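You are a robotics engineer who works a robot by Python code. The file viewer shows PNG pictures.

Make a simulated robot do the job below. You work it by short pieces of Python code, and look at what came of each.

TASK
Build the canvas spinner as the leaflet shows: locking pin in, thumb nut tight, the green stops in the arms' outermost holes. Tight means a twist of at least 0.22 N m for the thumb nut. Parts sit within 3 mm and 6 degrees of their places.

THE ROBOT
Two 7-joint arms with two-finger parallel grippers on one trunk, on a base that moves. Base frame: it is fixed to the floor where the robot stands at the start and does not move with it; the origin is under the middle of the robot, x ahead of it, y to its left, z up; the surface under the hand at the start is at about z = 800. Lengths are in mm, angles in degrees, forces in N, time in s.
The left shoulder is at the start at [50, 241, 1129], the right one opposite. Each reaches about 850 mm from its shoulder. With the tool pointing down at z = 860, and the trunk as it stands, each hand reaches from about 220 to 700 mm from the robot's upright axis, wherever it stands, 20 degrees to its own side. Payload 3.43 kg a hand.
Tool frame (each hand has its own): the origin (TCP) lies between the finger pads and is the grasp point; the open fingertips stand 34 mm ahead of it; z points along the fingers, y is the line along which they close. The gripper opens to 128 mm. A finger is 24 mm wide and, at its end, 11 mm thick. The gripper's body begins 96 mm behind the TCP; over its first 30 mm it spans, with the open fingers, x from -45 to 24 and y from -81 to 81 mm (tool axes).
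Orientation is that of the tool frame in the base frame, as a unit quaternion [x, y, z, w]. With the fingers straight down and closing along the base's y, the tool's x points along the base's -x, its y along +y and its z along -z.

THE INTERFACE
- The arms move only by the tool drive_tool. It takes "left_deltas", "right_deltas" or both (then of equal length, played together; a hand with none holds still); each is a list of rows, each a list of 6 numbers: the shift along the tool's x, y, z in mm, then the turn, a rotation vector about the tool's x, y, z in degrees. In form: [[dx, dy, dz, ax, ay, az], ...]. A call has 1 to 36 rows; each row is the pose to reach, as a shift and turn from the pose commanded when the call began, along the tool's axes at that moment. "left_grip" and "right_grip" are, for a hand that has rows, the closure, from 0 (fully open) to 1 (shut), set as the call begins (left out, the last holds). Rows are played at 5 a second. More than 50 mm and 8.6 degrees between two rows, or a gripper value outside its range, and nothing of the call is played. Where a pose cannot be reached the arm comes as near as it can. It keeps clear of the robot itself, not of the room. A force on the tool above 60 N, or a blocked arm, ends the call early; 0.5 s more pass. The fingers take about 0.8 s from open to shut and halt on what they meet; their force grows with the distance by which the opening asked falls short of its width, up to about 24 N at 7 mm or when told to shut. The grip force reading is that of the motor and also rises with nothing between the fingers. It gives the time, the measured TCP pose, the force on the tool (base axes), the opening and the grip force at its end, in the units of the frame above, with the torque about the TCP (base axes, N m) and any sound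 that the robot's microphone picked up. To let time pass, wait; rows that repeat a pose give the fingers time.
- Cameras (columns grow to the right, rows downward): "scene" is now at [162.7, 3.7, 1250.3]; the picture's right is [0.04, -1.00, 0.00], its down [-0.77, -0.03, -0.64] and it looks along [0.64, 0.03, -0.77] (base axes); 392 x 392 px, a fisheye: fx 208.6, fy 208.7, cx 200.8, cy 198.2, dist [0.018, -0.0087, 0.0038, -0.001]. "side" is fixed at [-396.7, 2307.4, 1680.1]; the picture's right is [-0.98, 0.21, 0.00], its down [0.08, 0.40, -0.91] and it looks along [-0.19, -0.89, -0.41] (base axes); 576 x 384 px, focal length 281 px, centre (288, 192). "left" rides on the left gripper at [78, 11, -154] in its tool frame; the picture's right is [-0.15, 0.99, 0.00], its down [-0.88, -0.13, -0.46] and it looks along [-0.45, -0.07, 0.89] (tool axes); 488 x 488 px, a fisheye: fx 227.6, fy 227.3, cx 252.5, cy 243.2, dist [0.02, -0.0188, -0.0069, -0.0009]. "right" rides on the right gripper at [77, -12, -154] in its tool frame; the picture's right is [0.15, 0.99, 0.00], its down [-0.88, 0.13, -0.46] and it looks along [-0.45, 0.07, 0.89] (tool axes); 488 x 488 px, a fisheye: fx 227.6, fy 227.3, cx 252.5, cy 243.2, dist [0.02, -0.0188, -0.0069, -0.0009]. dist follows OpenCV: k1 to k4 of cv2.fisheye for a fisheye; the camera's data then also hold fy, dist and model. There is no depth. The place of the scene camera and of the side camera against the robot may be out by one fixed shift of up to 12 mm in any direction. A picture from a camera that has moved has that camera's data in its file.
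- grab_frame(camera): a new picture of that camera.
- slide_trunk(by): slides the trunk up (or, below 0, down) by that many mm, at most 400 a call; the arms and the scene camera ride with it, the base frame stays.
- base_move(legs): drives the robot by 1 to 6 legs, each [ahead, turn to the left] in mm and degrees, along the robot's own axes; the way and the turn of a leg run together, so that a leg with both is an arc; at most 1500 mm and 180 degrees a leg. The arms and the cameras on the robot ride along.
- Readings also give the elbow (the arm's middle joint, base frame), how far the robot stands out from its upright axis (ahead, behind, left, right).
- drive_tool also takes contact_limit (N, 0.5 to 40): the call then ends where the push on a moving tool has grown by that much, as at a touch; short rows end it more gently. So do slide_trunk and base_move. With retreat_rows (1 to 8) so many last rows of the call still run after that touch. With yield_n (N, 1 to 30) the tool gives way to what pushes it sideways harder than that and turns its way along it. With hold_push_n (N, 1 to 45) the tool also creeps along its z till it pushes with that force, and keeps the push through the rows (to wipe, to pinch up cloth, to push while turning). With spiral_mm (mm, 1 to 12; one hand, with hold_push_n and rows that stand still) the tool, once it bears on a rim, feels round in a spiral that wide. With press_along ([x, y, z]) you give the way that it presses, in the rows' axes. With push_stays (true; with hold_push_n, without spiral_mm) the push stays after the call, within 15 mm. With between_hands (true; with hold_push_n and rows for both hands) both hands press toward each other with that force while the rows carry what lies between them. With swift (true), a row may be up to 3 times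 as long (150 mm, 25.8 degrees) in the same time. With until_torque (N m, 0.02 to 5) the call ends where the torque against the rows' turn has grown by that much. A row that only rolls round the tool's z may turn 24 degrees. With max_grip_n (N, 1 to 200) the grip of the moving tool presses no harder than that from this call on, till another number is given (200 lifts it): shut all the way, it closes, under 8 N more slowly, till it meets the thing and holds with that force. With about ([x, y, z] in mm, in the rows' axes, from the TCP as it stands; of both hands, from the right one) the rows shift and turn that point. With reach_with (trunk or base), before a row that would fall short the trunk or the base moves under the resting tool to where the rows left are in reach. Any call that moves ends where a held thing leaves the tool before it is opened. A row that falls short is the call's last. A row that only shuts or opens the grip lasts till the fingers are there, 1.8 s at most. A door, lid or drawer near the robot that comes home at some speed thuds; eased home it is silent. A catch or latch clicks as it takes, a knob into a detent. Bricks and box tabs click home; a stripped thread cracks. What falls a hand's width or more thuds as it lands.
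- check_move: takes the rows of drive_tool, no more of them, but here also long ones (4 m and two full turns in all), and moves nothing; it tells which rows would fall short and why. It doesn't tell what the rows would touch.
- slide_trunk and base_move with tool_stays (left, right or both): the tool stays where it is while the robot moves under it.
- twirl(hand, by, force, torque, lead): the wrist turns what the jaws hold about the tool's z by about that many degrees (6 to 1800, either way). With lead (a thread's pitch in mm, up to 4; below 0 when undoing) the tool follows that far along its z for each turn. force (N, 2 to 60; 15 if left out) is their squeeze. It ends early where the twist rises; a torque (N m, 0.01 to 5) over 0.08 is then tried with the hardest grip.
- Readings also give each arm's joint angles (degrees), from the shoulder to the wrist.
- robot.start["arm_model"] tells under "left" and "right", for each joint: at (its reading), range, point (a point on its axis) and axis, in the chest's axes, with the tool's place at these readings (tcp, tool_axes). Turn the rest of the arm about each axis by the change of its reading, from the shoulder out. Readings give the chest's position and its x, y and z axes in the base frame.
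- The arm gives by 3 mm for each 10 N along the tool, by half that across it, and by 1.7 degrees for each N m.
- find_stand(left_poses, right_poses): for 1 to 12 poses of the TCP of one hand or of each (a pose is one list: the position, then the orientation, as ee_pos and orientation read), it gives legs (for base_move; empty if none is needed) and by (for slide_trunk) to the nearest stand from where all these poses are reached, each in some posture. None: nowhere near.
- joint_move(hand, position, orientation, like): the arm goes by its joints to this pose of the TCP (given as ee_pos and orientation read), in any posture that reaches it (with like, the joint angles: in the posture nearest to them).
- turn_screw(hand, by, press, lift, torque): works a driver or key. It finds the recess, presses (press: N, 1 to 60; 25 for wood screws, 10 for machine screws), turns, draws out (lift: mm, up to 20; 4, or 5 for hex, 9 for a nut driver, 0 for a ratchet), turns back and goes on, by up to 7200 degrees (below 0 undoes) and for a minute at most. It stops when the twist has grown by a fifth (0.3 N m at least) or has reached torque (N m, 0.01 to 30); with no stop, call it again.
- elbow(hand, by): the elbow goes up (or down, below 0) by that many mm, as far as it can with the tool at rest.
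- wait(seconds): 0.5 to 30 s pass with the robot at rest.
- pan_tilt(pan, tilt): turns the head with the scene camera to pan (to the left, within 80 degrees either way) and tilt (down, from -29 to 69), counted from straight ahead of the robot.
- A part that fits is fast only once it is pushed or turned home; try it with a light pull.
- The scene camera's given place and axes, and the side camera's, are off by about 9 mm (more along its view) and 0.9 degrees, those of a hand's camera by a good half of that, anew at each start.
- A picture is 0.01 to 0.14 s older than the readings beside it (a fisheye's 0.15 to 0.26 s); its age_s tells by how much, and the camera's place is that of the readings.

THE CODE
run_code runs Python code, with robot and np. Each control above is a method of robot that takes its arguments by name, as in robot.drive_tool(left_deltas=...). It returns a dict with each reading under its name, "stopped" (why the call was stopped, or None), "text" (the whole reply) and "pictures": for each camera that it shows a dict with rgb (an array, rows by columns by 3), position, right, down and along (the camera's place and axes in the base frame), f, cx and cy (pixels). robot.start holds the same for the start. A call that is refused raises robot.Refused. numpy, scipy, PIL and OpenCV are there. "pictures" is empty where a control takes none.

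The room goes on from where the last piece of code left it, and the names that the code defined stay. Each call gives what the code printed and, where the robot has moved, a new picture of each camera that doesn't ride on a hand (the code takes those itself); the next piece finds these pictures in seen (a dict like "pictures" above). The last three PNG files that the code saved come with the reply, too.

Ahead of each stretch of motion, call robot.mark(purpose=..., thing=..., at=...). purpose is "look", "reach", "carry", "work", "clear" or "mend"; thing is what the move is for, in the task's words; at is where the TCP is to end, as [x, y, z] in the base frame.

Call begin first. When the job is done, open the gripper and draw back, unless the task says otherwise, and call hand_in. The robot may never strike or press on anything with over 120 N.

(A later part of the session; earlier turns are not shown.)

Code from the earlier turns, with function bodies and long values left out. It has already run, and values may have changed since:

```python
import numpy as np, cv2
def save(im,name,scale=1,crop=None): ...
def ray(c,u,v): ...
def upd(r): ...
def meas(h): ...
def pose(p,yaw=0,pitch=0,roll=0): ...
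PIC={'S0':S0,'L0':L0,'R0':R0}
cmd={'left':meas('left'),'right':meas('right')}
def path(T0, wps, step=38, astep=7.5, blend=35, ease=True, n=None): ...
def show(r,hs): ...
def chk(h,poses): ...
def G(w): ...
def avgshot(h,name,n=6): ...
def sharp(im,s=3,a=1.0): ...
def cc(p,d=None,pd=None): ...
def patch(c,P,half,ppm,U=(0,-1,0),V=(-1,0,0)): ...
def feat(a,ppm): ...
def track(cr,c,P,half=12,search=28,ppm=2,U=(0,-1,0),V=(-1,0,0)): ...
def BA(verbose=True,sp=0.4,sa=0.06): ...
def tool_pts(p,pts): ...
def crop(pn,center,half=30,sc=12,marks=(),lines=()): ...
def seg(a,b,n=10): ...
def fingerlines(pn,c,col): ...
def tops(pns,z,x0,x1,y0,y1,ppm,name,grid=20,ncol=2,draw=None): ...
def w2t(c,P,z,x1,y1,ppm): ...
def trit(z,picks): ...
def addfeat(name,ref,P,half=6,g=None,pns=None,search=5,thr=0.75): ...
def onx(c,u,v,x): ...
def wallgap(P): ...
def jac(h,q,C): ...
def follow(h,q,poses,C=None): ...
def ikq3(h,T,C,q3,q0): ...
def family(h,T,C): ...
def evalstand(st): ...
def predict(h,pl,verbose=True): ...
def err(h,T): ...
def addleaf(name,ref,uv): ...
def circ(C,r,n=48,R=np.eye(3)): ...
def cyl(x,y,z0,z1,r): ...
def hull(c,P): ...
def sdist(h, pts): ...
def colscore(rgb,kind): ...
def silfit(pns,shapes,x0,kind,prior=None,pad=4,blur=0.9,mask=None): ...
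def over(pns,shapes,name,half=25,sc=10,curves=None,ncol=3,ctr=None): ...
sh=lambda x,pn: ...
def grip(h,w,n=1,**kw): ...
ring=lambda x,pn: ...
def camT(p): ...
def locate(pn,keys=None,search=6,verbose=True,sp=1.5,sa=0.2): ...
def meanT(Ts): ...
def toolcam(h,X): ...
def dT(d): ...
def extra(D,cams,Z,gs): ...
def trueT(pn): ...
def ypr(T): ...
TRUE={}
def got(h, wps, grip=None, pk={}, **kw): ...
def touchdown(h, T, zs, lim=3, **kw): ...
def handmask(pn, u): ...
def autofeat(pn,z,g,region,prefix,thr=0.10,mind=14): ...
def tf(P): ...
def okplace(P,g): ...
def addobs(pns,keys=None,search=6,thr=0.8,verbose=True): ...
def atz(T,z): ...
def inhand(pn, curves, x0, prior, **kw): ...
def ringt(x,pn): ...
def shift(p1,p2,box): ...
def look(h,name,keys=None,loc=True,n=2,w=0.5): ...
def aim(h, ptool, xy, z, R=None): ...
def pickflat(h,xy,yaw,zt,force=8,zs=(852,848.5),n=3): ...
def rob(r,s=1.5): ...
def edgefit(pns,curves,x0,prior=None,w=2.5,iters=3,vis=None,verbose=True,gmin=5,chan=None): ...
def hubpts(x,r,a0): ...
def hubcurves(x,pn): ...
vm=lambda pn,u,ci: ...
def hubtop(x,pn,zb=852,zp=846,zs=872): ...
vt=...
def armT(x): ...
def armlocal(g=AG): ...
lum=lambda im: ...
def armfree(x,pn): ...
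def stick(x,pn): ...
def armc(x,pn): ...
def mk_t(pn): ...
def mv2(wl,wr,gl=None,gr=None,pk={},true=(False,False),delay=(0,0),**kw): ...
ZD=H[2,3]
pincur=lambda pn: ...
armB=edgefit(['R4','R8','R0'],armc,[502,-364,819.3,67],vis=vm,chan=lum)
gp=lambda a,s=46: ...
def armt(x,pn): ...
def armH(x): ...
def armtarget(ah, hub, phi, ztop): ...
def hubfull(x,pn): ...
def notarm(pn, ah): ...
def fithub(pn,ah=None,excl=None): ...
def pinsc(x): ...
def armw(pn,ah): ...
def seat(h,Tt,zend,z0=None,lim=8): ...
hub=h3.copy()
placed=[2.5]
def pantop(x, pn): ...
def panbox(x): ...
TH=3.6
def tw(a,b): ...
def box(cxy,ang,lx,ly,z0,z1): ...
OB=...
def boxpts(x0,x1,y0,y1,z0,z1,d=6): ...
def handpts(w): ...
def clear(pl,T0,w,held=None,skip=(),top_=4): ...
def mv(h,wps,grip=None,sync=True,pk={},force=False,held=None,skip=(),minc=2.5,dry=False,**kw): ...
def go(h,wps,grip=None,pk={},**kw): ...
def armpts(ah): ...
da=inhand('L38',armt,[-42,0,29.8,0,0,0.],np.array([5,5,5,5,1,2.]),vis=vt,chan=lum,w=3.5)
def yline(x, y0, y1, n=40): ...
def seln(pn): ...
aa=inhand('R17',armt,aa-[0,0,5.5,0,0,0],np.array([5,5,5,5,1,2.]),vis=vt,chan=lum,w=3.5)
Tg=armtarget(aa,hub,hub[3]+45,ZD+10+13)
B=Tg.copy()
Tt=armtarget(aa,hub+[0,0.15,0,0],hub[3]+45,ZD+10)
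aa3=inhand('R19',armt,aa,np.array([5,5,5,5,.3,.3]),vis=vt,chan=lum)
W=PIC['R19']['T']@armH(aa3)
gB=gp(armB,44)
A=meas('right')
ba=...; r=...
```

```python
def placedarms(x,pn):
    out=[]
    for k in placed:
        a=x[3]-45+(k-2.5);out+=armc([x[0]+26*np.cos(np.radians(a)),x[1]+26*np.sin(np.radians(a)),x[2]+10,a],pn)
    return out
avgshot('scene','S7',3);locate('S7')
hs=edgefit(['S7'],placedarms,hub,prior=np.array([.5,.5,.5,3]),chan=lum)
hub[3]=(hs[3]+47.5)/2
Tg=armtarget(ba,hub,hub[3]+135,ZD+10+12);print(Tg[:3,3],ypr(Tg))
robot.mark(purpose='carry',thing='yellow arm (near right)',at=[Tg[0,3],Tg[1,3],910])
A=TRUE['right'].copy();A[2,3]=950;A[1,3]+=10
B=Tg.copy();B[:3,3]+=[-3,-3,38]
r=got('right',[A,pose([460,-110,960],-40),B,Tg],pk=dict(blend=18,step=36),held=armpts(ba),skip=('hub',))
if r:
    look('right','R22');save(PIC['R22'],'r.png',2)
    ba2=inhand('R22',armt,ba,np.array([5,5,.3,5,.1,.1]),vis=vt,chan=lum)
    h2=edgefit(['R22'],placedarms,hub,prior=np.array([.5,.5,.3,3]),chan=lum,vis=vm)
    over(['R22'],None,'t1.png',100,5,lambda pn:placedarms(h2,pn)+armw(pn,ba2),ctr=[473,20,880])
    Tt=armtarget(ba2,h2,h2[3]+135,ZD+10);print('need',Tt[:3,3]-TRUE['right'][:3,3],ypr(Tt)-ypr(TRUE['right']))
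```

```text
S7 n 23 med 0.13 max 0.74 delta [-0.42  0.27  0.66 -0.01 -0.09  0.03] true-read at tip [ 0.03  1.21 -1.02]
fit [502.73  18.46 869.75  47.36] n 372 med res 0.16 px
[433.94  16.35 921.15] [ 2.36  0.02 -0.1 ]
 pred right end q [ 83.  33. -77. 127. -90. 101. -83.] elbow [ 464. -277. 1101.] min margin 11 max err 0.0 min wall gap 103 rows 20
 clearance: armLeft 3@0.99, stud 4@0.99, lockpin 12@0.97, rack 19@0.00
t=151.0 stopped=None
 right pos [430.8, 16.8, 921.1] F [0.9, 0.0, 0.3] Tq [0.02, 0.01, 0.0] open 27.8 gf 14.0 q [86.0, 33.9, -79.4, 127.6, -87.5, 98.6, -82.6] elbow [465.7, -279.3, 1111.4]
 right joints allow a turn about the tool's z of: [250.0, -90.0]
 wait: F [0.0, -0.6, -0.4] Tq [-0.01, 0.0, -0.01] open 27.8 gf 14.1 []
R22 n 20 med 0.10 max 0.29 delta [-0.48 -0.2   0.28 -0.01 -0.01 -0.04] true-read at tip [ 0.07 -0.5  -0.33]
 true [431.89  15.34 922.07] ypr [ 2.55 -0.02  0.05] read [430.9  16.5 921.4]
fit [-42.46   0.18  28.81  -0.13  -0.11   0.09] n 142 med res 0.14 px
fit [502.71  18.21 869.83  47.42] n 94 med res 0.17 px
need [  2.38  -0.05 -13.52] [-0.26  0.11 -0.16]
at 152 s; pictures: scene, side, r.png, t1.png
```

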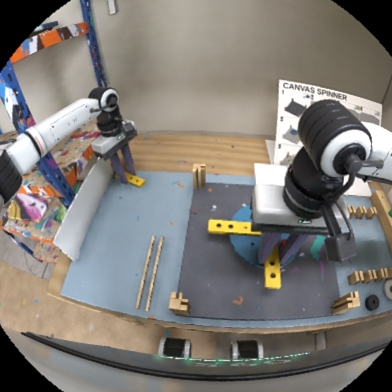

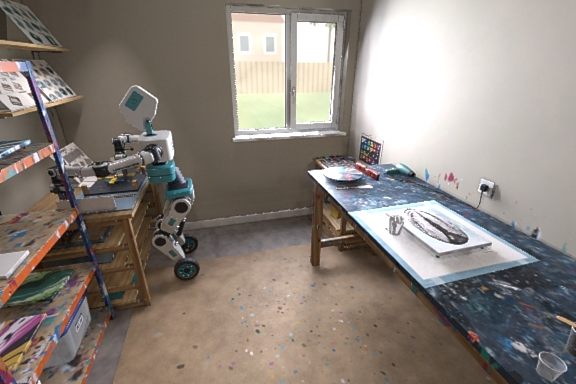

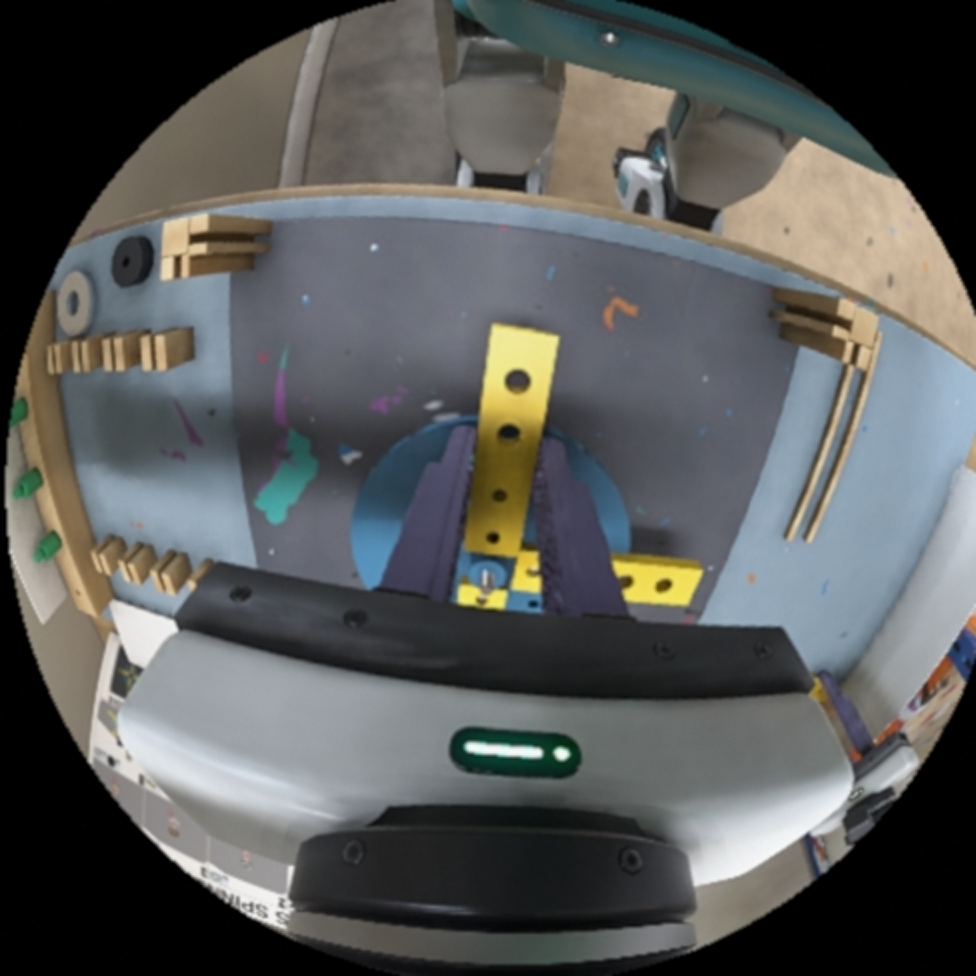

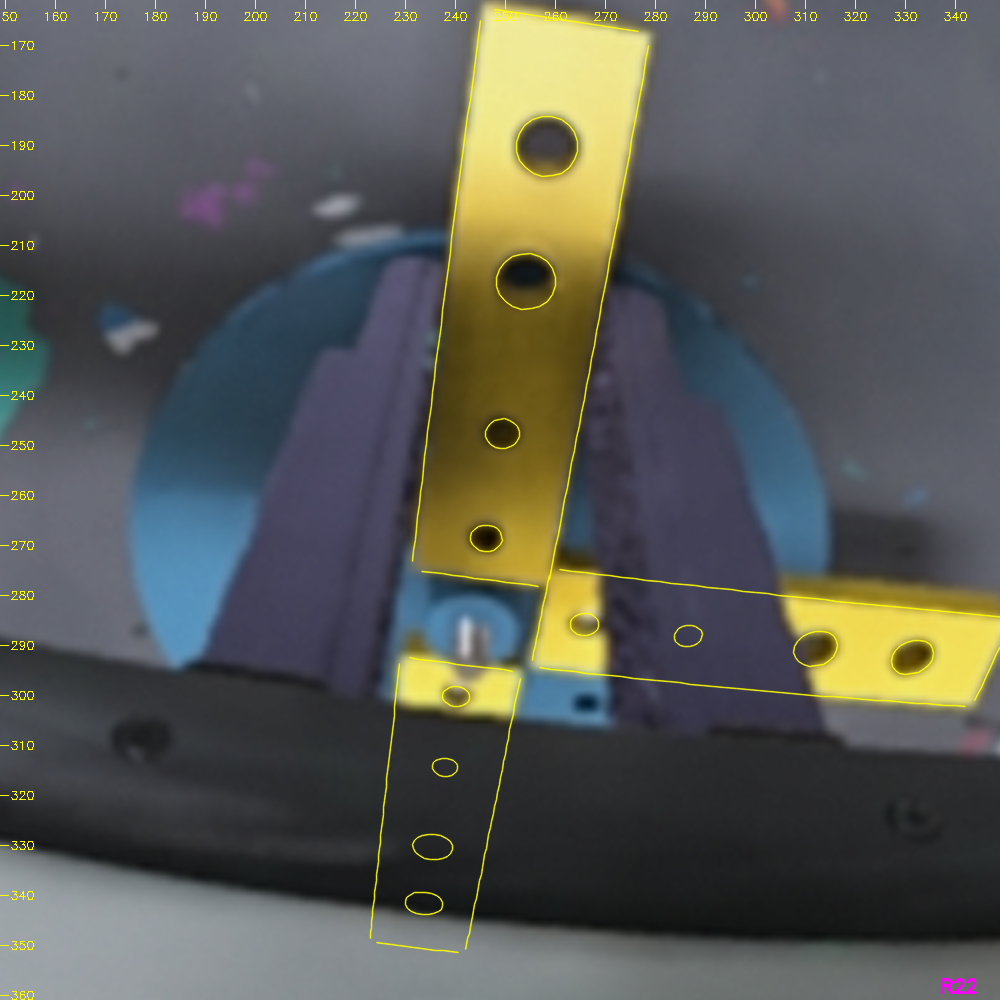

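```python
hub[:2]=[502.65,18.7]
Tt=armtarget(ba2,hub,47.42+135,ZD+10);print('need',Tt[:3,3]-TRUE['right'][:3,3],ypr(Tt)-ypr(TRUE['right']))
r=seat('right',Tt,Tt[2,3],TRUE['right'][2,3]-0.8)
look('right','R23')
ba3=inhand('R23',armt,ba2,np.array([5,5,5,5,.3,.3]),vis=vt,chan=lum)
W=PIC['R23']['T']@armH(ba3);print('arm top',W[:3,3],(W@[80,0,0,1])[:3],'dir',np.degrees(np.arctan2(W[1,0],W[0,0])))
over(['R23'],None,'t1.png',50,9,lambda pn:armw(pn,ba3)[:4],ctr=[468,17,880])
```

```text
need [  2.32   0.45 -13.52] [-0.27  0.11 -0.16]
t=154.0 stopped=None
 right pos [435.8, 17.1, 907.8] F [-0.5, 0.5, 2.2] Tq [0.02, -0.1, -0.01] open 27.8 gf 14.2 q [86.1, 34.2, -81.7, 127.3, -89.1, 96.7, -83.1] elbow [464.8, -282.0, 1107.4]
 right joints allow a turn about the tool's z of: [250.0, -80.0]
 wait: F [-1.3, 0.5, 1.7] Tq [-0.01, -0.12, 0.02] open 27.8 gf 14.0 []
R23 n 21 med 0.13 max 0.49 delta [ 0.04 -0.62 -0.51 -0.    0.03 -0.09] true-read at tip [-0.78 -0.02  0.17]
 true [434.62  15.89 908.05] ypr [2.58 0.18 0.02] read [435.8  17.  907.7]
fit [-42.11  -0.01  27.98  -0.05  -0.13   0.48] n 136 med res 0.10 px
arm top [476.78  17.79 880.21] [396.86  14.12 880.63] dir -177.3692623268835
at 155 s; pictures: scene, side, t1.png
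```

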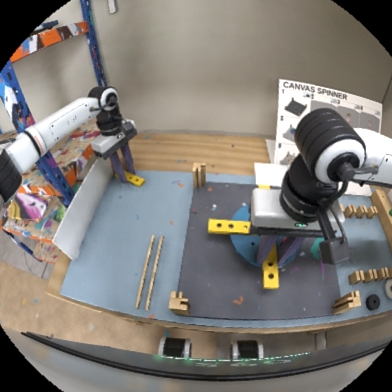

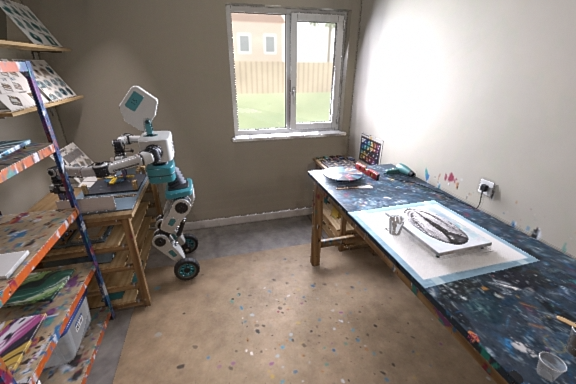

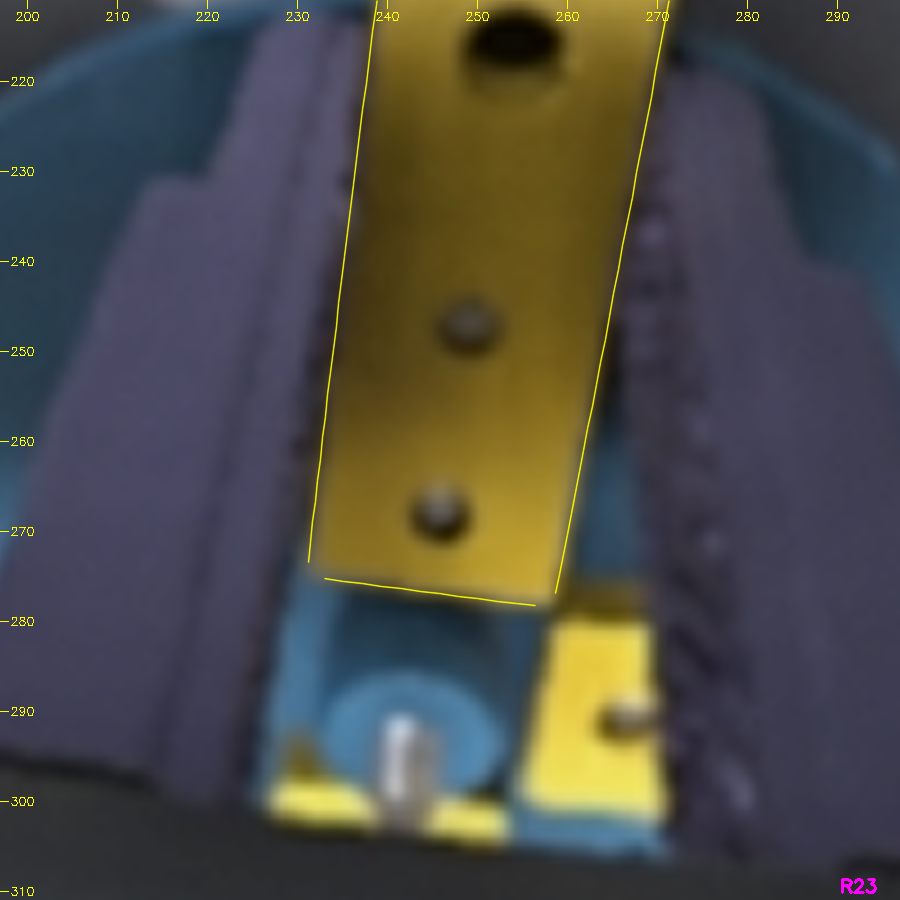

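```python
robot.mark(purpose='clear',thing='yellow arm (near right)',at=[435,16,958])
r=grip('right',35);placed.append(182.5)
OB['armNear']=box([hub[0]-72,hub[1]-3],2.5,112,28,870,880)
robot.mark(purpose='carry',thing='yellow arm (far left)',at=[505,-48,910])
A=meas('right');A[2,3]=960
AL=meas('left');AL[:3,3]+=[-5,-15,50]
wl=[AL,pose([625,350,958],76)];wr=[A,pose([450,-285,965],6)]
clear(path(meas('left'),wl,blend=20),meas('left'),28,armpts(da));clear(path(meas('right'),wr,blend=20),meas('right'),36,skip=('hub','armNear'))
r=mv2(wl,wr,pk=dict(blend=20))
if r:
    r=robot.base_move(legs=[[-20,-5]]);upd(r);show(r,['left','right']);print(r['robot x, y, heading'],r['stands out'],r['chest position'])
    Tg=armtarget(da,hub,hub[3]-135,ZD+10+12)
    B=Tg.copy();B[:3,3]+=[3,-3,42]
    r=go('left',[B,Tg],pk=dict(blend=16,step=36),held=armpts(da),skip=('hub',),dry=True)
```

```text
t=155.5 stopped=None
 right pos [433.4, 17.2, 907.2] F [-0.4, 0.5, -0.4] Tq [0.02, 0.0, 0.01] open 34.3 gf 0.0 q [85.9, 34.2, -81.8, 127.3, -89.2, 96.7, -83.0] elbow [464.8, -282.0, 1107.4]
 right joints allow a turn about the tool's z of: [250.0, -80.0]
 clearance: panelL 14@0.00, post+1+1 85@0.95, plate 121@0.91, armLeft 174@0.95
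 clearance: lockpin 18@0.00, armLeft 43@0.00, stud 46@0.07, plate 50@0.00
 pred left end q [ 93.  34. -82.  76. -89. 100. -68.] elbow [ 375.  509. 1143.] min margin 15 max err 0.2 min wall gap 1053 rows 11
 pred right end q [  86.   93.  -70.  127.  -80.  103. -145.] elbow [ 218. -463. 1130.] min margin 10 max err 0.0 min wall gap 99 rows 11
 min TCP distance 464
t=158.1 stopped=None
 left pos [623.1, 350.8, 957.2] F [0.8, -0.4, 0.0] Tq [0.01, 0.02, 0.04] open 27.6 gf 13.7 q [92.6, 34.0, -82.4, 76.7, -89.8, 99.3, -67.4] elbow [374.8, 509.1, 1146.1]
 right pos [451.3, -285.0, 967.0] F [0.3, -0.3, 0.4] Tq [-0.01, -0.03, 0.02] open 34.3 gf 0.1 q [82.0, 92.7, -66.9, 126.1, -80.6, 102.2, -145.0] elbow [223.2, -461.4, 1138.9]
 left joints allow a turn about the tool's z of: [100.0, -240.0]
 right joints allow a turn about the tool's z of: [310.0, -20.0]
t=159.4 stopped=None
 left pos [626.4, 302.1, 956.5] F [-0.9, 0.1, -0.1] Tq [0.0, -0.01, 0.01] open 27.6 gf 13.9 q [92.7, 33.7, -82.4, 76.6, -89.9, 99.4, -67.3] elbow [391.0, 481.6, 1143.8]
 right pos [399.3, -315.5, 967.2] F [0.3, -0.3, 0.2] Tq [0.03, -0.02, 0.02] open 34.3 gf 0.1 q [82.0, 92.6, -66.8, 126.2, -80.7, 102.3, -144.8] elbow [153.4, -472.8, 1140.1]
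[87.7, 81.5, 1.6] [618.0, 280.0, 464.0, 614.0] [83.7, 77.7, 1129.8]
 pred left end q [ 91. -12. -86.  68. -90.  94.  -9.] elbow [ 428.  243. 1136.] min margin 10 max err 0.2 min wall gap 790 rows 13
 clearance: armNear 3@0.98, armFar 4@0.98, stud 5@0.98, lockpin 11@0.98
NOT MOVED: every row is in reach
at 159 s; pictures: scene, side
```

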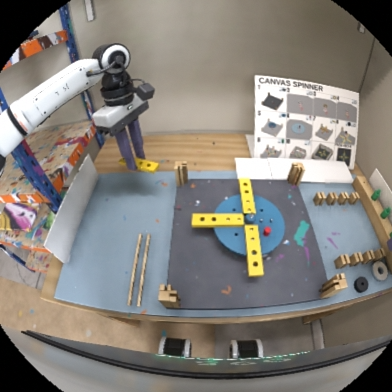

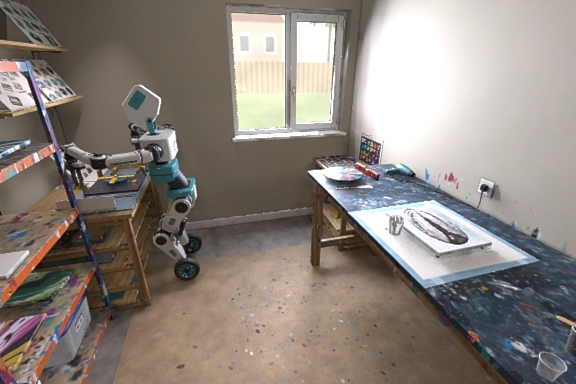

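```python
import inspect
Tg=armtarget(da,hub,hub[3]-135,ZD+10+12); B=Tg.copy(); B[:3,3]+=[3,-3,42]
robot.mark(purpose='carry',thing='fourth yellow arm',at=[float(v) for v in armtarget(da,hub,hub[3]-135,ZD+10)[:3,3]])
r=go('left',[B,Tg],pk=dict(blend=16,step=36),held=armpts(da),skip=('hub',))
if r:
    look('left','L39')
    da2=inhand('L39',armt,da,np.array([5,5,.3,5,.1,.1]),vis=vt,chan=lum)
    h2=edgefit(['L39'],placedarms,hub,prior=np.array([.5,.5,.3,3]),chan=lum,vis=vm)
    Tt=armtarget(da2,hub,hub[3]-135,ZD+10);print(Tt[:3,3],ypr(Tt))
    over(['L39'],None,'a.png',half=70,sc=6,curves=lambda pn:armw(pn,da2)+placedarms(hub,pn))
```

```text
pred left end q [ 91. -12. -86.  68. -90.  94.  -9.] elbow [ 428.  243. 1136.] min margin 10 max err 0.2 min wall gap 790 rows 13
 clearance: armNear 3@0.98, armFar 4@0.98, stud 5@0.98, lockpin 11@0.98
t=162.4 stopped=None
 left pos [505.6, -50.0, 923.6] F [-1.1, 0.6, -0.5] Tq [-0.01, 0.02, 0.01] open 27.6 gf 13.6 q [91.0, -12.5, -85.8, 67.3, -89.9, 93.7, -9.4] elbow [427.8, 241.0, 1138.5]
 left joints allow a turn about the tool's z of: [160.0, -180.0]
 wait: F [0.6, -0.1, -0.5] Tq [0.03, -0.01, 0.0] open 27.6 gf 14.6 []
L39 n 15 med 0.11 max 0.33 delta [-1.08 -0.28  0.04  0.23 -0.03  0.12] true-read at tip [ 1.03 -1.11 -0.48]
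 true [504.94 -50.87 921.96] ypr [92.18 -0.59  0.79] read [505.6 -49.8 923.9]
fit [-41.06  -0.36  28.24   0.03   0.7   -0.34] n 149 med res 0.11 px
fit [502.89  19.   868.8   47.4 ] n 186 med res 0.18 px
[505.5  -48.13 908.3 ] [92.47 -0.34  0.7 ]
at 163 s; pictures: scene, side, a.png
```

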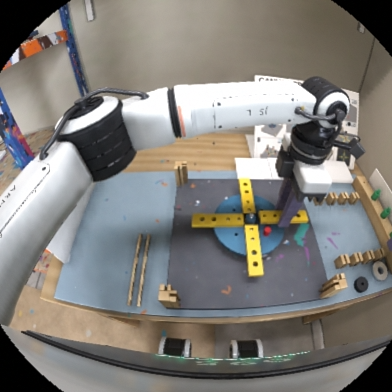

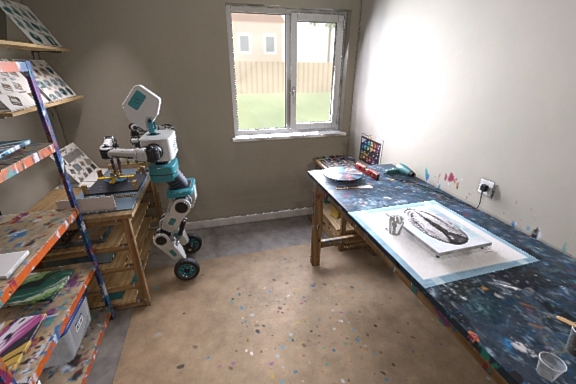

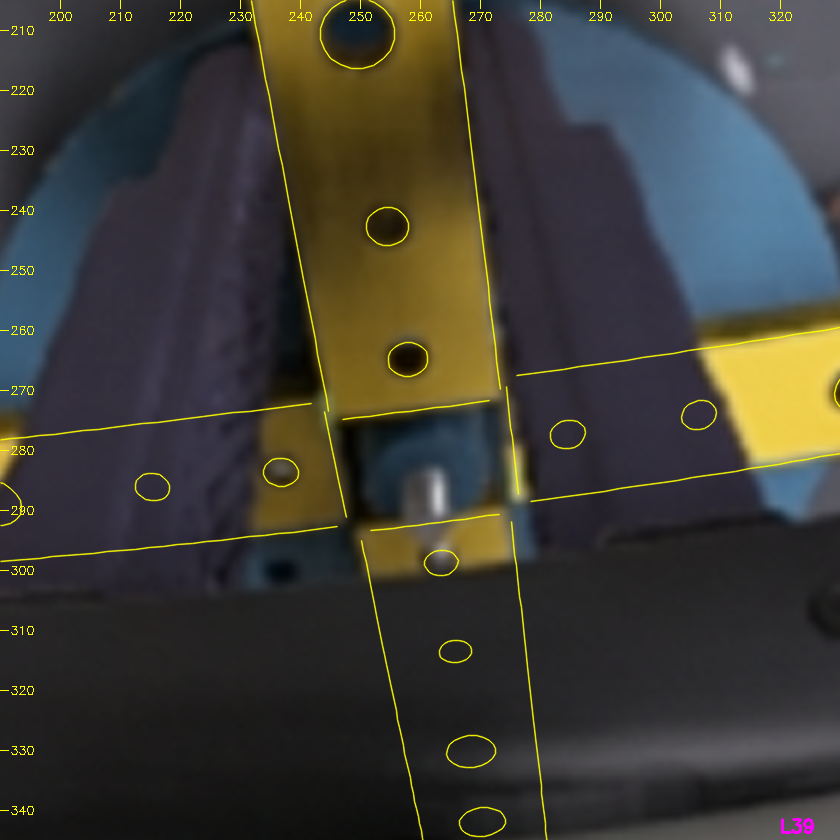

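```python
hb=hub.copy();hb[:2]=(hub[:2]+h2[:2])/2
Tt=armtarget(da2,hb,hub[3]-135,ZD+10)
r=seat('left',Tt,Tt[2,3],TRUE['left'][2,3]-0.8)
look('left','L40')
da3=inhand('L40',armt,da2,np.array([5,5,.3,5,.1,.1]),vis=vt,chan=lum)
W=TRUE['left']@armH(da3);print('arm origin',W[:3,3],'dir',np.degrees(np.arctan2(W[1,0],W[0,0])),W[2,0])
over(['L40'],None,'a.png',half=70,sc=6,curves=lambda pn:armw(pn,da3)+placedarms(hub,pn))
```

```text
t=165.5 stopped=None
 left pos [505.8, -46.7, 908.5] F [0.2, -1.2, 1.6] Tq [-0.02, -0.04, 0.0] open 27.6 gf 13.8 q [89.8, -12.1, -87.0, 67.6, -90.6, 92.8, -9.0] elbow [428.6, 243.8, 1131.4]
 left joints allow a turn about the tool's z of: [160.0, -180.0]
 wait: F [-0.7, -0.7, 2.0] Tq [-0.02, -0.02, 0.02] open 27.6 gf 13.4 []
L40 n 15 med 0.16 max 0.30 delta [ 0.66 -1.43 -0.01  0.23  0.1   0.02] true-read at tip [-1.22 -1.93 -0.93]
 true [506.3  -47.26 907.61] ypr [92.72 -0.15  0.75] read [505.7 -46.7 908.5]
fit [-40.96  -0.26  27.86  -0.02   0.7   -0.26] n 141 med res 0.12 px
arm origin [504.26  -6.43 879.64] dir -87.26285632419905 -0.002062434386810886
at 166 s; pictures: scene, side, a.png
```

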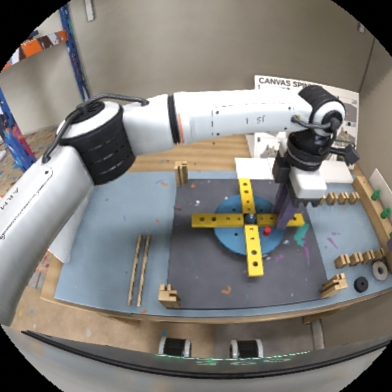

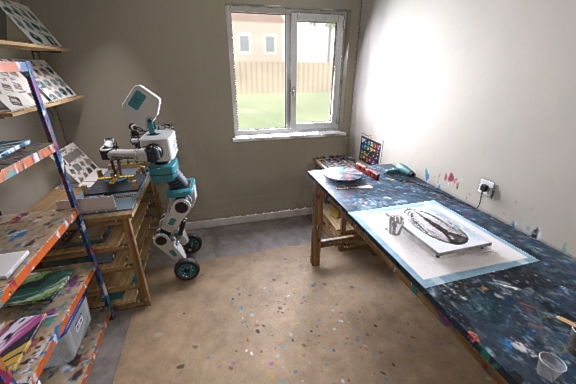

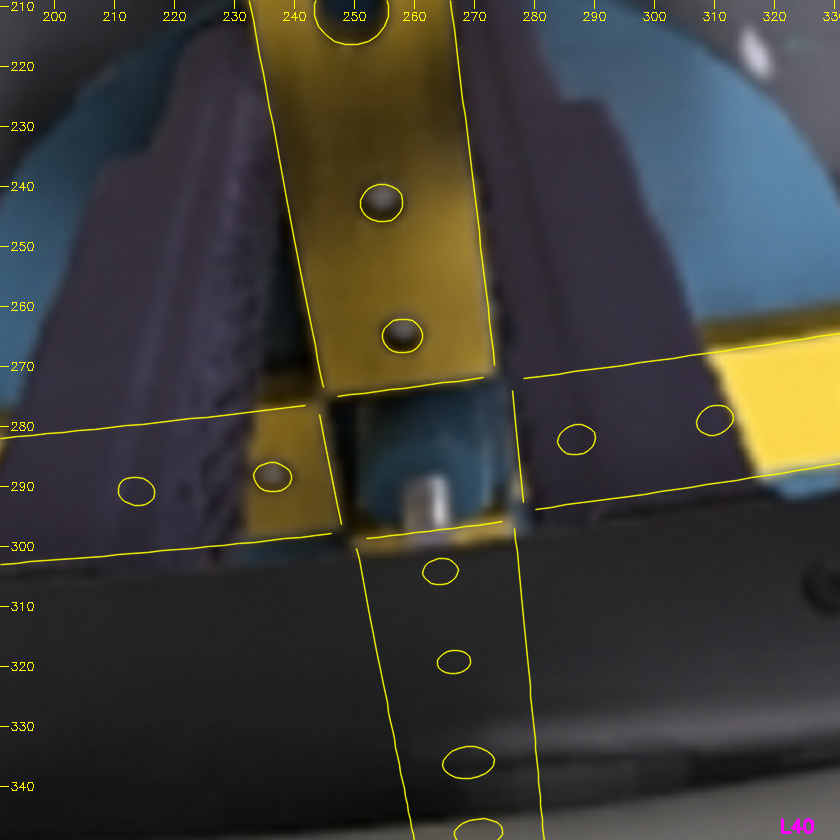

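```python
placed.append(272.5)
print({k:(v[0][:3,3].round(1),v[1]) for k,v in OB.items() if k in('rack','armFar','armLeft','armNear','stop3','forkN0','forkN1','forkF0','panelR','post-1-1','stud','hub','lockpin')})
for pn in PIC:
    if pn[0]=='R' and pn[-1]!='t': print(pn,PIC[pn]['T'][:3,3].round(),ypr(PIC[pn]['T']).round(),end=' | ')
look('right','R24',w=0)
tops(['R24','R23'],819.4,310,470,-450,-240,4,'a.png')
save(PIC['R24'],'b.png',2)
```

```text
{'panelR': (array([ 532. , -442.8,  859.5]), array([160. ,   1.5,  50.5])), 'rack': (array([ 540. , -415.5,  829.3]), array([170. ,  20.5,  20.3])), 'hub': (array([502.3,  18.6, 857.5]), array([75. , 75. , 12.5])), 'stud': (array([502.3,  18.6, 886.5]), array([11. , 11. , 16.5])), 'lockpin': (array([472.4, -15.3, 879.5]), array([7. , 7. , 9.5])), 'post-1-1': (array([ 348. , -156.4,  860. ]), array([15.5, 15.5, 33. ])), 'forkF0': (array([ 618. , -210.5,  828.5]), array([12. , 12. , 19.5])), 'forkN0': (array([ 417. , -222.5,  828.5]), array([12. , 12. , 19.5])), 'forkN1': (array([ 419.8, -267.5,  828.5]), array([12. , 12. , 19.5])), 'stop3': (array([ 401.3, -424.2,  870.5]), array([10. , 10. , 21.5])), 'armFar': (array([574.6,  22.2, 875. ]), array([56., 14.,  5.])), 'armLeft': (array([499.6,  91.2, 875. ]), array([56., 14.,  5.])), 'armNear': (array([430.6,  15.7, 875. ]), array([56., 14.,  5.]))}
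R0 [ 401. -285. 1149.] [-0. -0.  0.] | R1 [ 556.   32. 1149.] [35.  0. -0.] | R2 [ 730. -245. 1066.] [ 3. 33.  0.] | R3 [ 820. -261.  991.] [ 4. 27. -0.] | R4 [ 680. -402.  966.] [-87.   0.   0.] | R5 [ 681. -408.  888.] [-87.   0.   0.] | R6 [ 680. -408.  888.] [-86.   0.  -0.] | R7 [ 632.  -41. 1022.] [-40.  -0.   0.] | R8 [ 565. -260. 1022.] [-69.  -0.  -0.] | R8b [ 565. -260. 1022.] [-69.  -0.  -0.] | R9 [ 565. -259. 1021.] [-69.  -0.  -0.] | R10 [474. -16. 954.] [-68.  -0.  -0.] | R11 [473. -17. 946.] [-68.  -0.  -0.] | R12 [473. -17. 906.] [-68.  -0.  -0.] | R13 [ 702. -284.  868.] [-92.   0.   0.] | R14 [ 702. -284.  868.] [-92.   0.   0.] | R15 [ 680. -291.  859.] [-92.  -0.   0.] | R16 [ 681. -288.  855.] [-92.  -0.  -0.] | R17 [ 673. -288.  849.] [-88.   0.   0.] | R18 [497.  90. 922.] [-87.   0.  -0.] | R19 [500.  90. 907.] [-87.   1.   0.] | R20 [ 518. -320.  866.] [-113.   -0.   -0.] | R21 [ 520. -324.  849.] [-114.    0.    0.] | R22 [432.  15. 922.] [ 3. -0.  0.] | R23 [435.  16. 908.] [3. 0. 0.] | R24 n 12 med 0.12 max 0.40 delta [-0.33  0.57  0.45 -0.04 -0.    0.02] true-read at tip [ 0.89 -0.19 -0.09]
 true [ 400.36 -316.41  966.28] ypr [ 0.93 -0.26 -0.29] read [ 399.  -315.7  967.1]
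at 166 s; pictures: a.png, b.png
```

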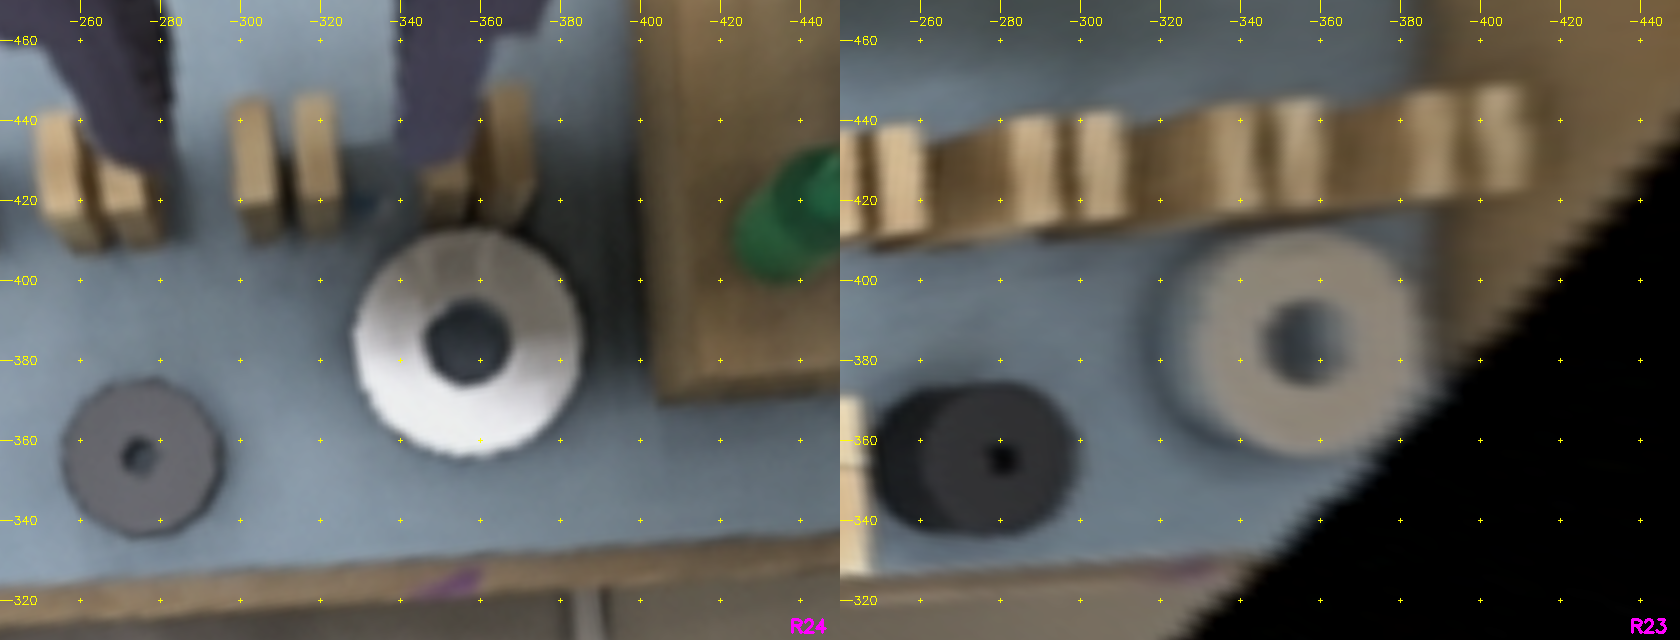

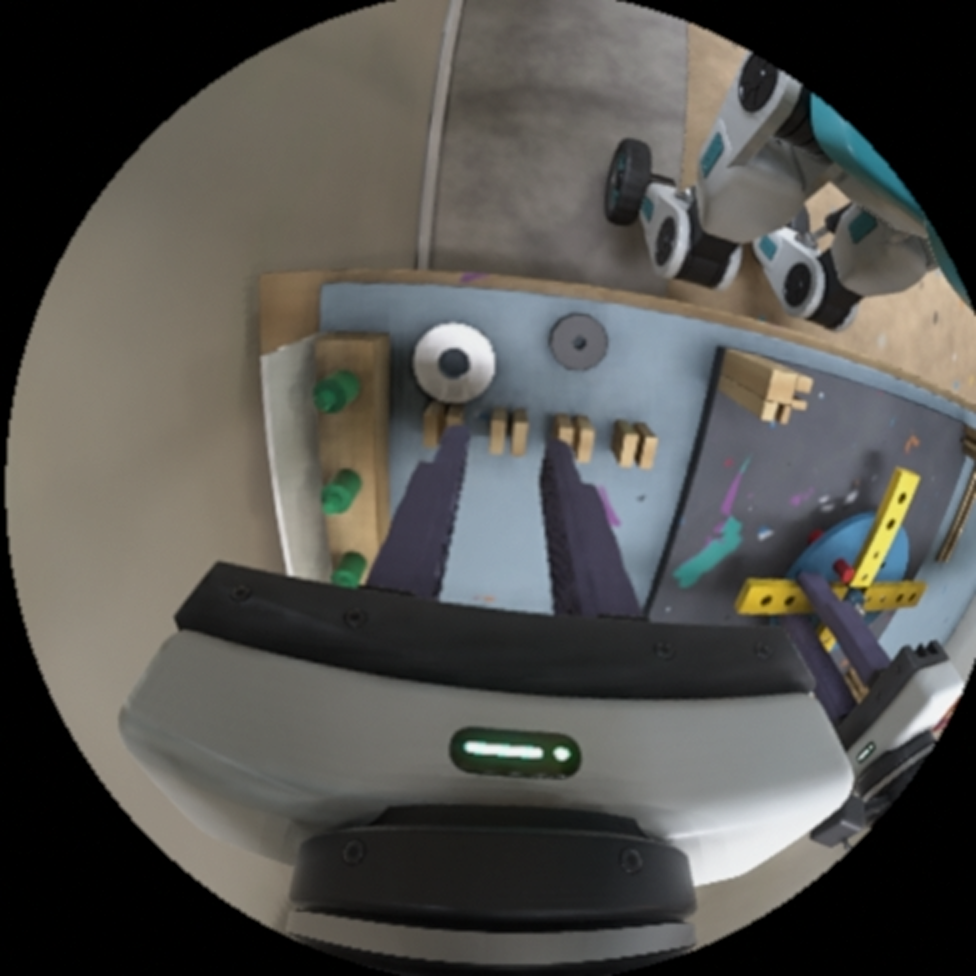

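```python
cw=edgefit(['R24','R23'],ring,[385,-357,819.4,28.5,11],prior=np.array([3,3,1,2,2]),vis=vm)
nutc=lambda x,pn:[circ(x[:3],x[3]),circ(x[:3],x[4])]
nt=edgefit(['R24','R23'],nutc,[356,-276,824,19.5,4],prior=np.array([3,3,3,2,1]),vis=vm)
over(['R24','R23'],None,'a.png',half=35,sc=10,curves=lambda pn:ring(cw,pn))
over(['R24','R23'],None,'c.png',half=25,sc=14,curves=lambda pn:ring(nt,pn))
tops(['R24'],849.6,350,480,-460,-370,8,'b.png',grid=10,ncol=1)
```

```text
fit [ 384.73 -357.1   817.82   28.3    10.83] n 122 med res 0.10 px
fit [ 355.23 -275.54  823.54   19.81    4.19] n 198 med res 0.23 px
at 166 s; pictures: a.png, c.png, b.png
```

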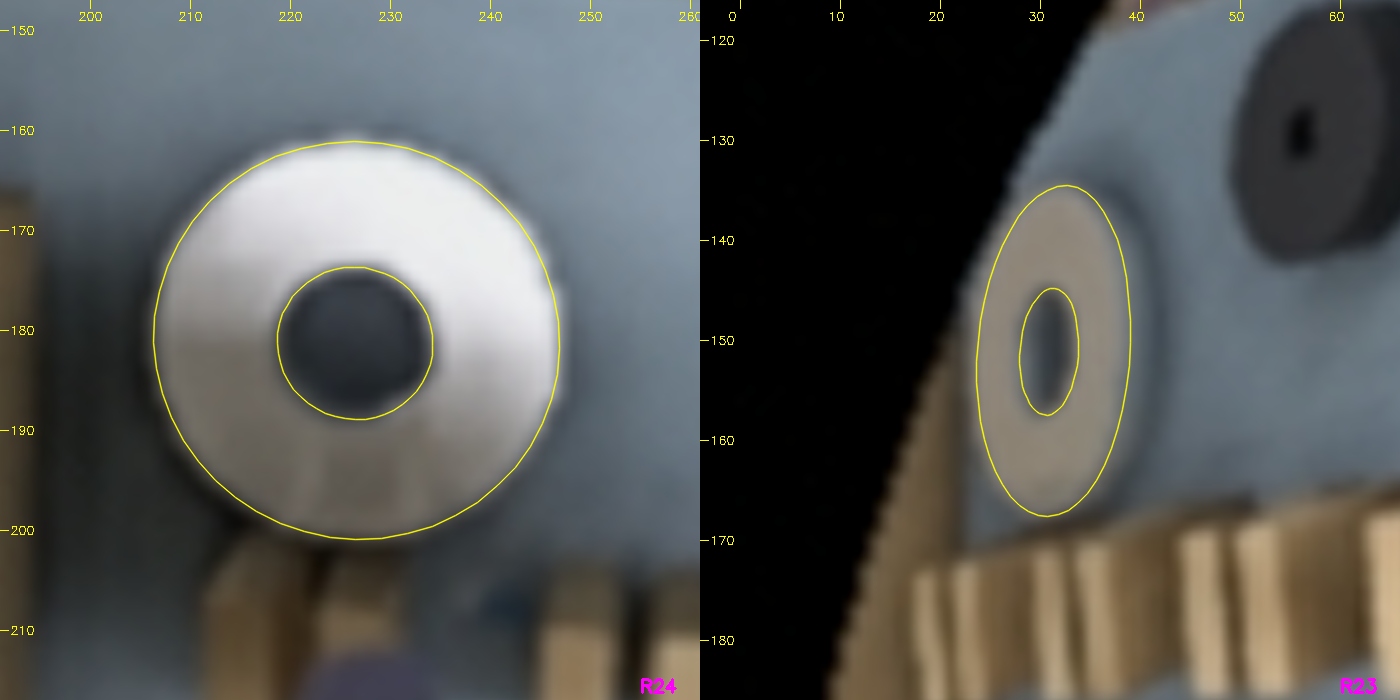

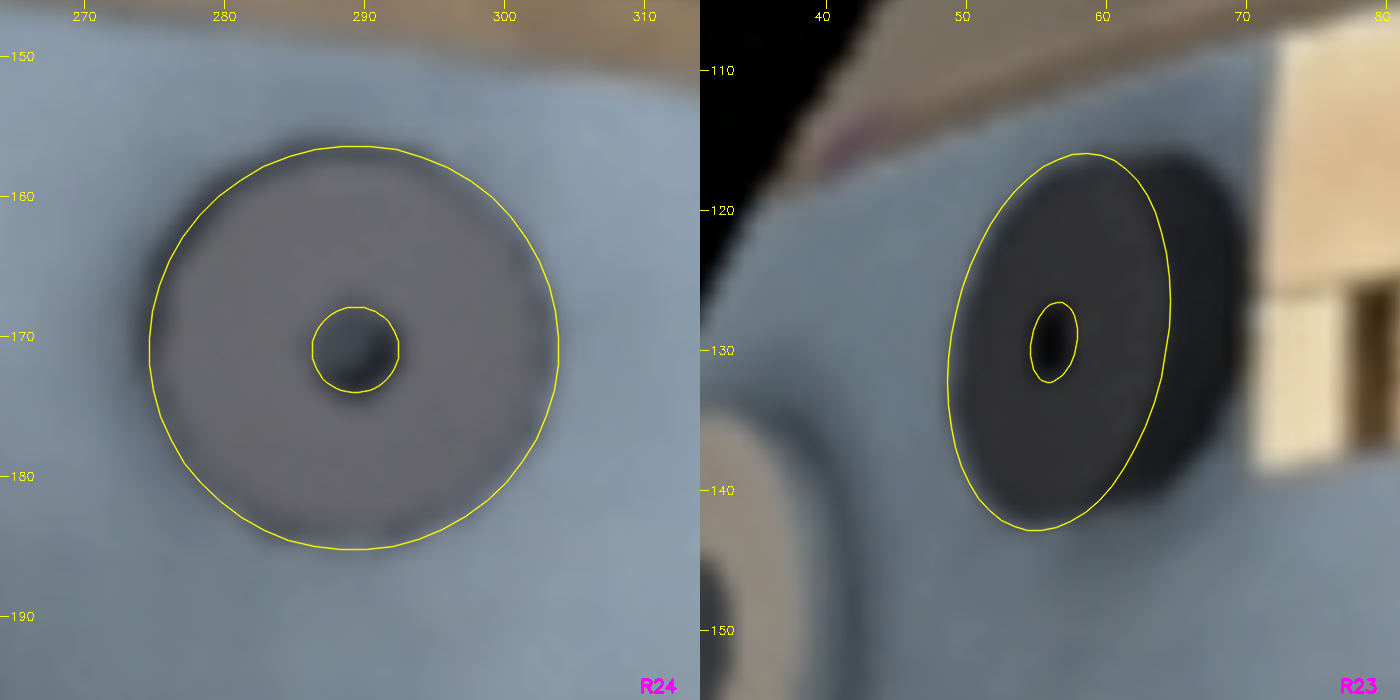

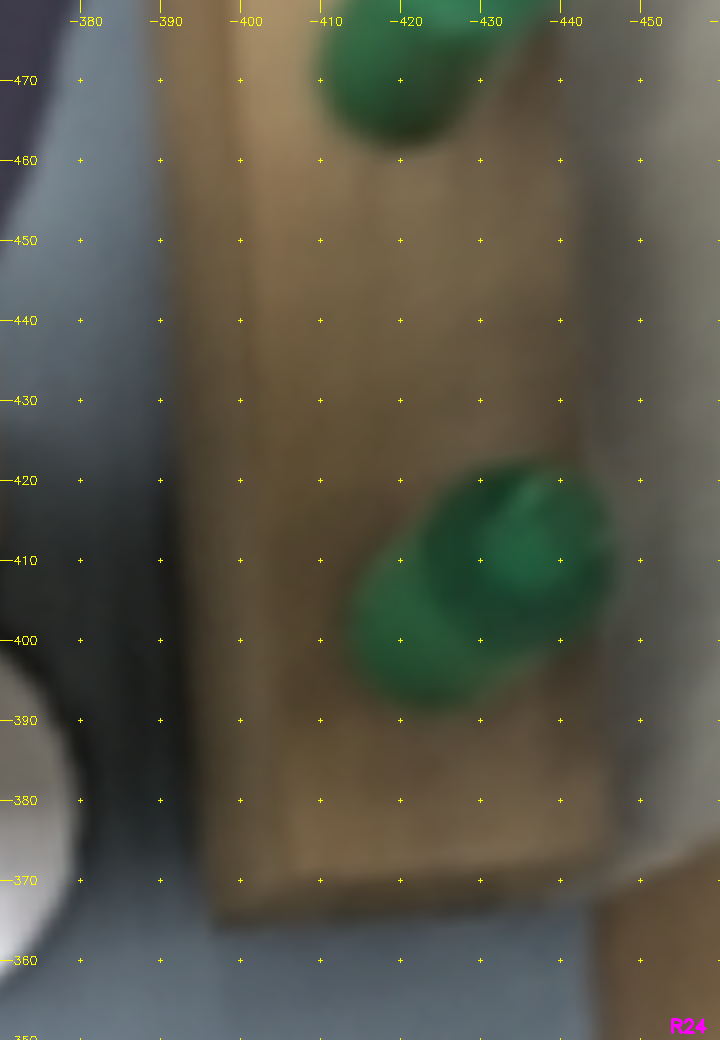

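```python
OB['armRight']=box(tw(0,-72),TH+90-1.1,112,28,870,880)
robot.mark(purpose='clear',thing='fourth yellow arm',at=[520,380,1010])
grip('left',36)
robot.mark(purpose='reach',thing='clamp washer',at=[384.7,-356.8,847.5])
T0=meas('left')
A=atz(T0,985);Bp=pose([515,380,1010],20)
Hr=pose([384.7,-356.8,888],3.6)
cmd['left']=meas('left');print(clear(path(T0,[A,Bp],blend=30),T0,36,skip=('hub',)))
print(clear(path(meas('right'),[atz(Hr,930),Hr],blend=30),meas('right'),63))
r=mv2([A,Bp],[atz(Hr,930),Hr],gr=63,pk=dict(blend=30),delay=(0,7))
if r:
    look('right','R25')
    cw=edgefit(['R25','R24','R23'],ring,cw,prior=np.array([3,3,1,2,2]),vis=vm)
    cw1=edgefit(['R25'],ring,cw,prior=np.array([3,3,.2,2,2]),vis=vm)
    over(['R25'],None,'a.png',half=70,sc=6,curves=lambda pn:ring(cw,pn))
```

```text
t=166.8 stopped=None
 left pos [505.2, -46.4, 905.6] F [0.3, 0.2, -0.5] Tq [0.03, 0.02, -0.02] open 35.5 gf 0.0 q [89.7, -12.1, -87.1, 67.7, -90.7, 92.7, -8.9] elbow [427.7, 244.5, 1129.4]
 left joints allow a turn about the tool's z of: [160.0, -180.0]
 clearance: armRight 2@0.00, lockpin 14@0.00, armNear 39@0.00, armFar 40@0.00
2.302007763698331
 clearance: rack 6@0.92, stop3 9@0.92, forkN2 17@0.92, forkN3 24@0.92
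5.850465900618781
 pred left end q [  92.   56.  -71.  104.  -84.  110. -113.] elbow [ 308.  572. 1143.] min margin 5 max err 0.2 min wall gap 790 rows 15
 pred right end q [  74.  101.  -78.  126.  -89.   86. -157.] elbow [ 107. -471. 1145.] min margin 13 max err 0.0 min wall gap 93 rows 15
 min TCP distance 289
t=170.4 stopped=None
 left pos [514.8, 381.0, 1011.1] F [-0.3, -0.3, 0.3] Tq [0.02, -0.01, -0.01] open 35.5 gf 0.0 q [97.1, 57.4, -77.9, 103.8, -81.8, 106.6, -113.3] elbow [300.7, 577.0, 1158.7]
 right pos [385.0, -357.8, 887.6] F [0.2, -0.2, 0.5] Tq [0.01, 0.0, 0.0] open 62.5 gf 0.0 q [73.6, 101.7, -77.5, 125.8, -89.6, 85.1, -157.7] elbow [104.6, -470.4, 1149.0]
 left joints allow a turn about the tool's z of: [60.0, -280.0]
 right joints allow a turn about the tool's z of: [330.0, -10.0]
 wait: F [-0.4, -0.3, 0.0] Tq [-0.02, -0.01, 0.01] open 62.5 gf 0.1 []
R25 n 6 med 0.08 max 0.12 delta [-0.15  0.46  0.61 -0.02 -0.1   0.04] true-read at tip [ 0.84 -0.33 -0.29]
 true [ 385.31 -358.04  887.14] ypr [ 3.45  0.11 -0.12] read [ 385.  -357.7  887.6]
fit [ 384.49 -356.64  819.09   28.17   10.9 ] n 216 med res 0.16 px
fit [ 384.49 -356.43  819.09   28.14   10.97] n 100 med res 0.07 px
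at 171 s; pictures: scene, side, a.png
```

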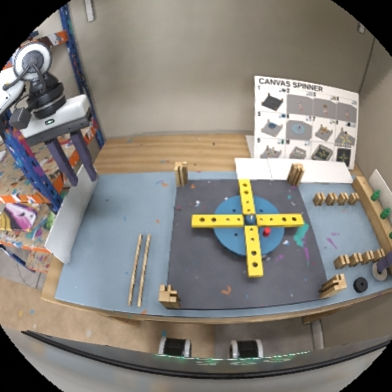

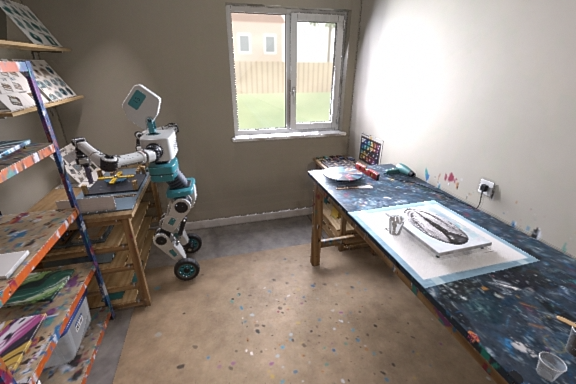

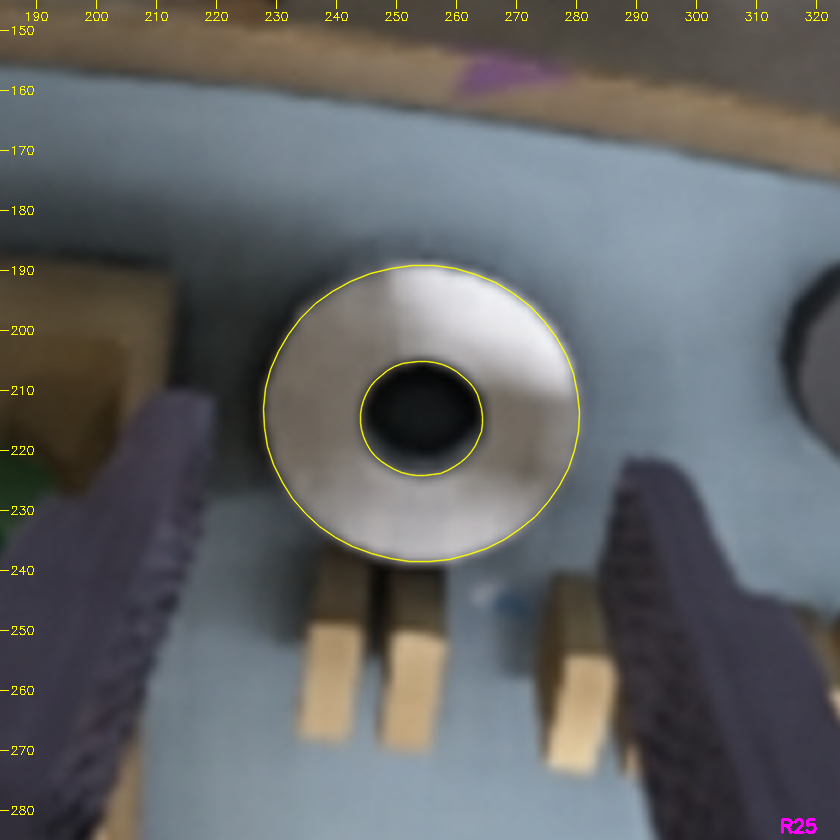

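```python
c=cc(mk_t('R25'),None,np.zeros(6))
def onx(c,u,v,x):
    d=ray(c,u,v);return c['position']+d*(x-c['position'][0])/d[0]
for uv in[(289,221.5),(296,222.5),(300,226),(307,243),(316,246),(322,255),(219,211.5),(211,210),(206,214),(199,226),(191,228)]:
    print(uv,onx(c,*uv,12).round(1))
r=robot.grab_frame(camera='scene')
p=avgshot('scene','S8',3)
save(p,'a.png',5,(170,160,330,300))
```

```text
(289, 221.5) [12.  32.5 32.5]
(296, 222.5) [12.  39.3 32.7]
(300, 226) [12.  41.8 25.2]
(307, 243) [12.  41.2 -8.8]
(316, 246) [ 12.   47.8 -11.9]
(322, 255) [ 12.   49.1 -25.3]
(219, 211.5) [ 12.  -32.1  32.8]
(211, 210) [ 12.  -39.7  34.1]
(206, 214) [ 12.  -42.   22.3]
(199, 226) [ 12.  -42.   -4.8]
(191, 228) [ 12.  -46.9 -10.3]
at 171 s; pictures: a.png
```

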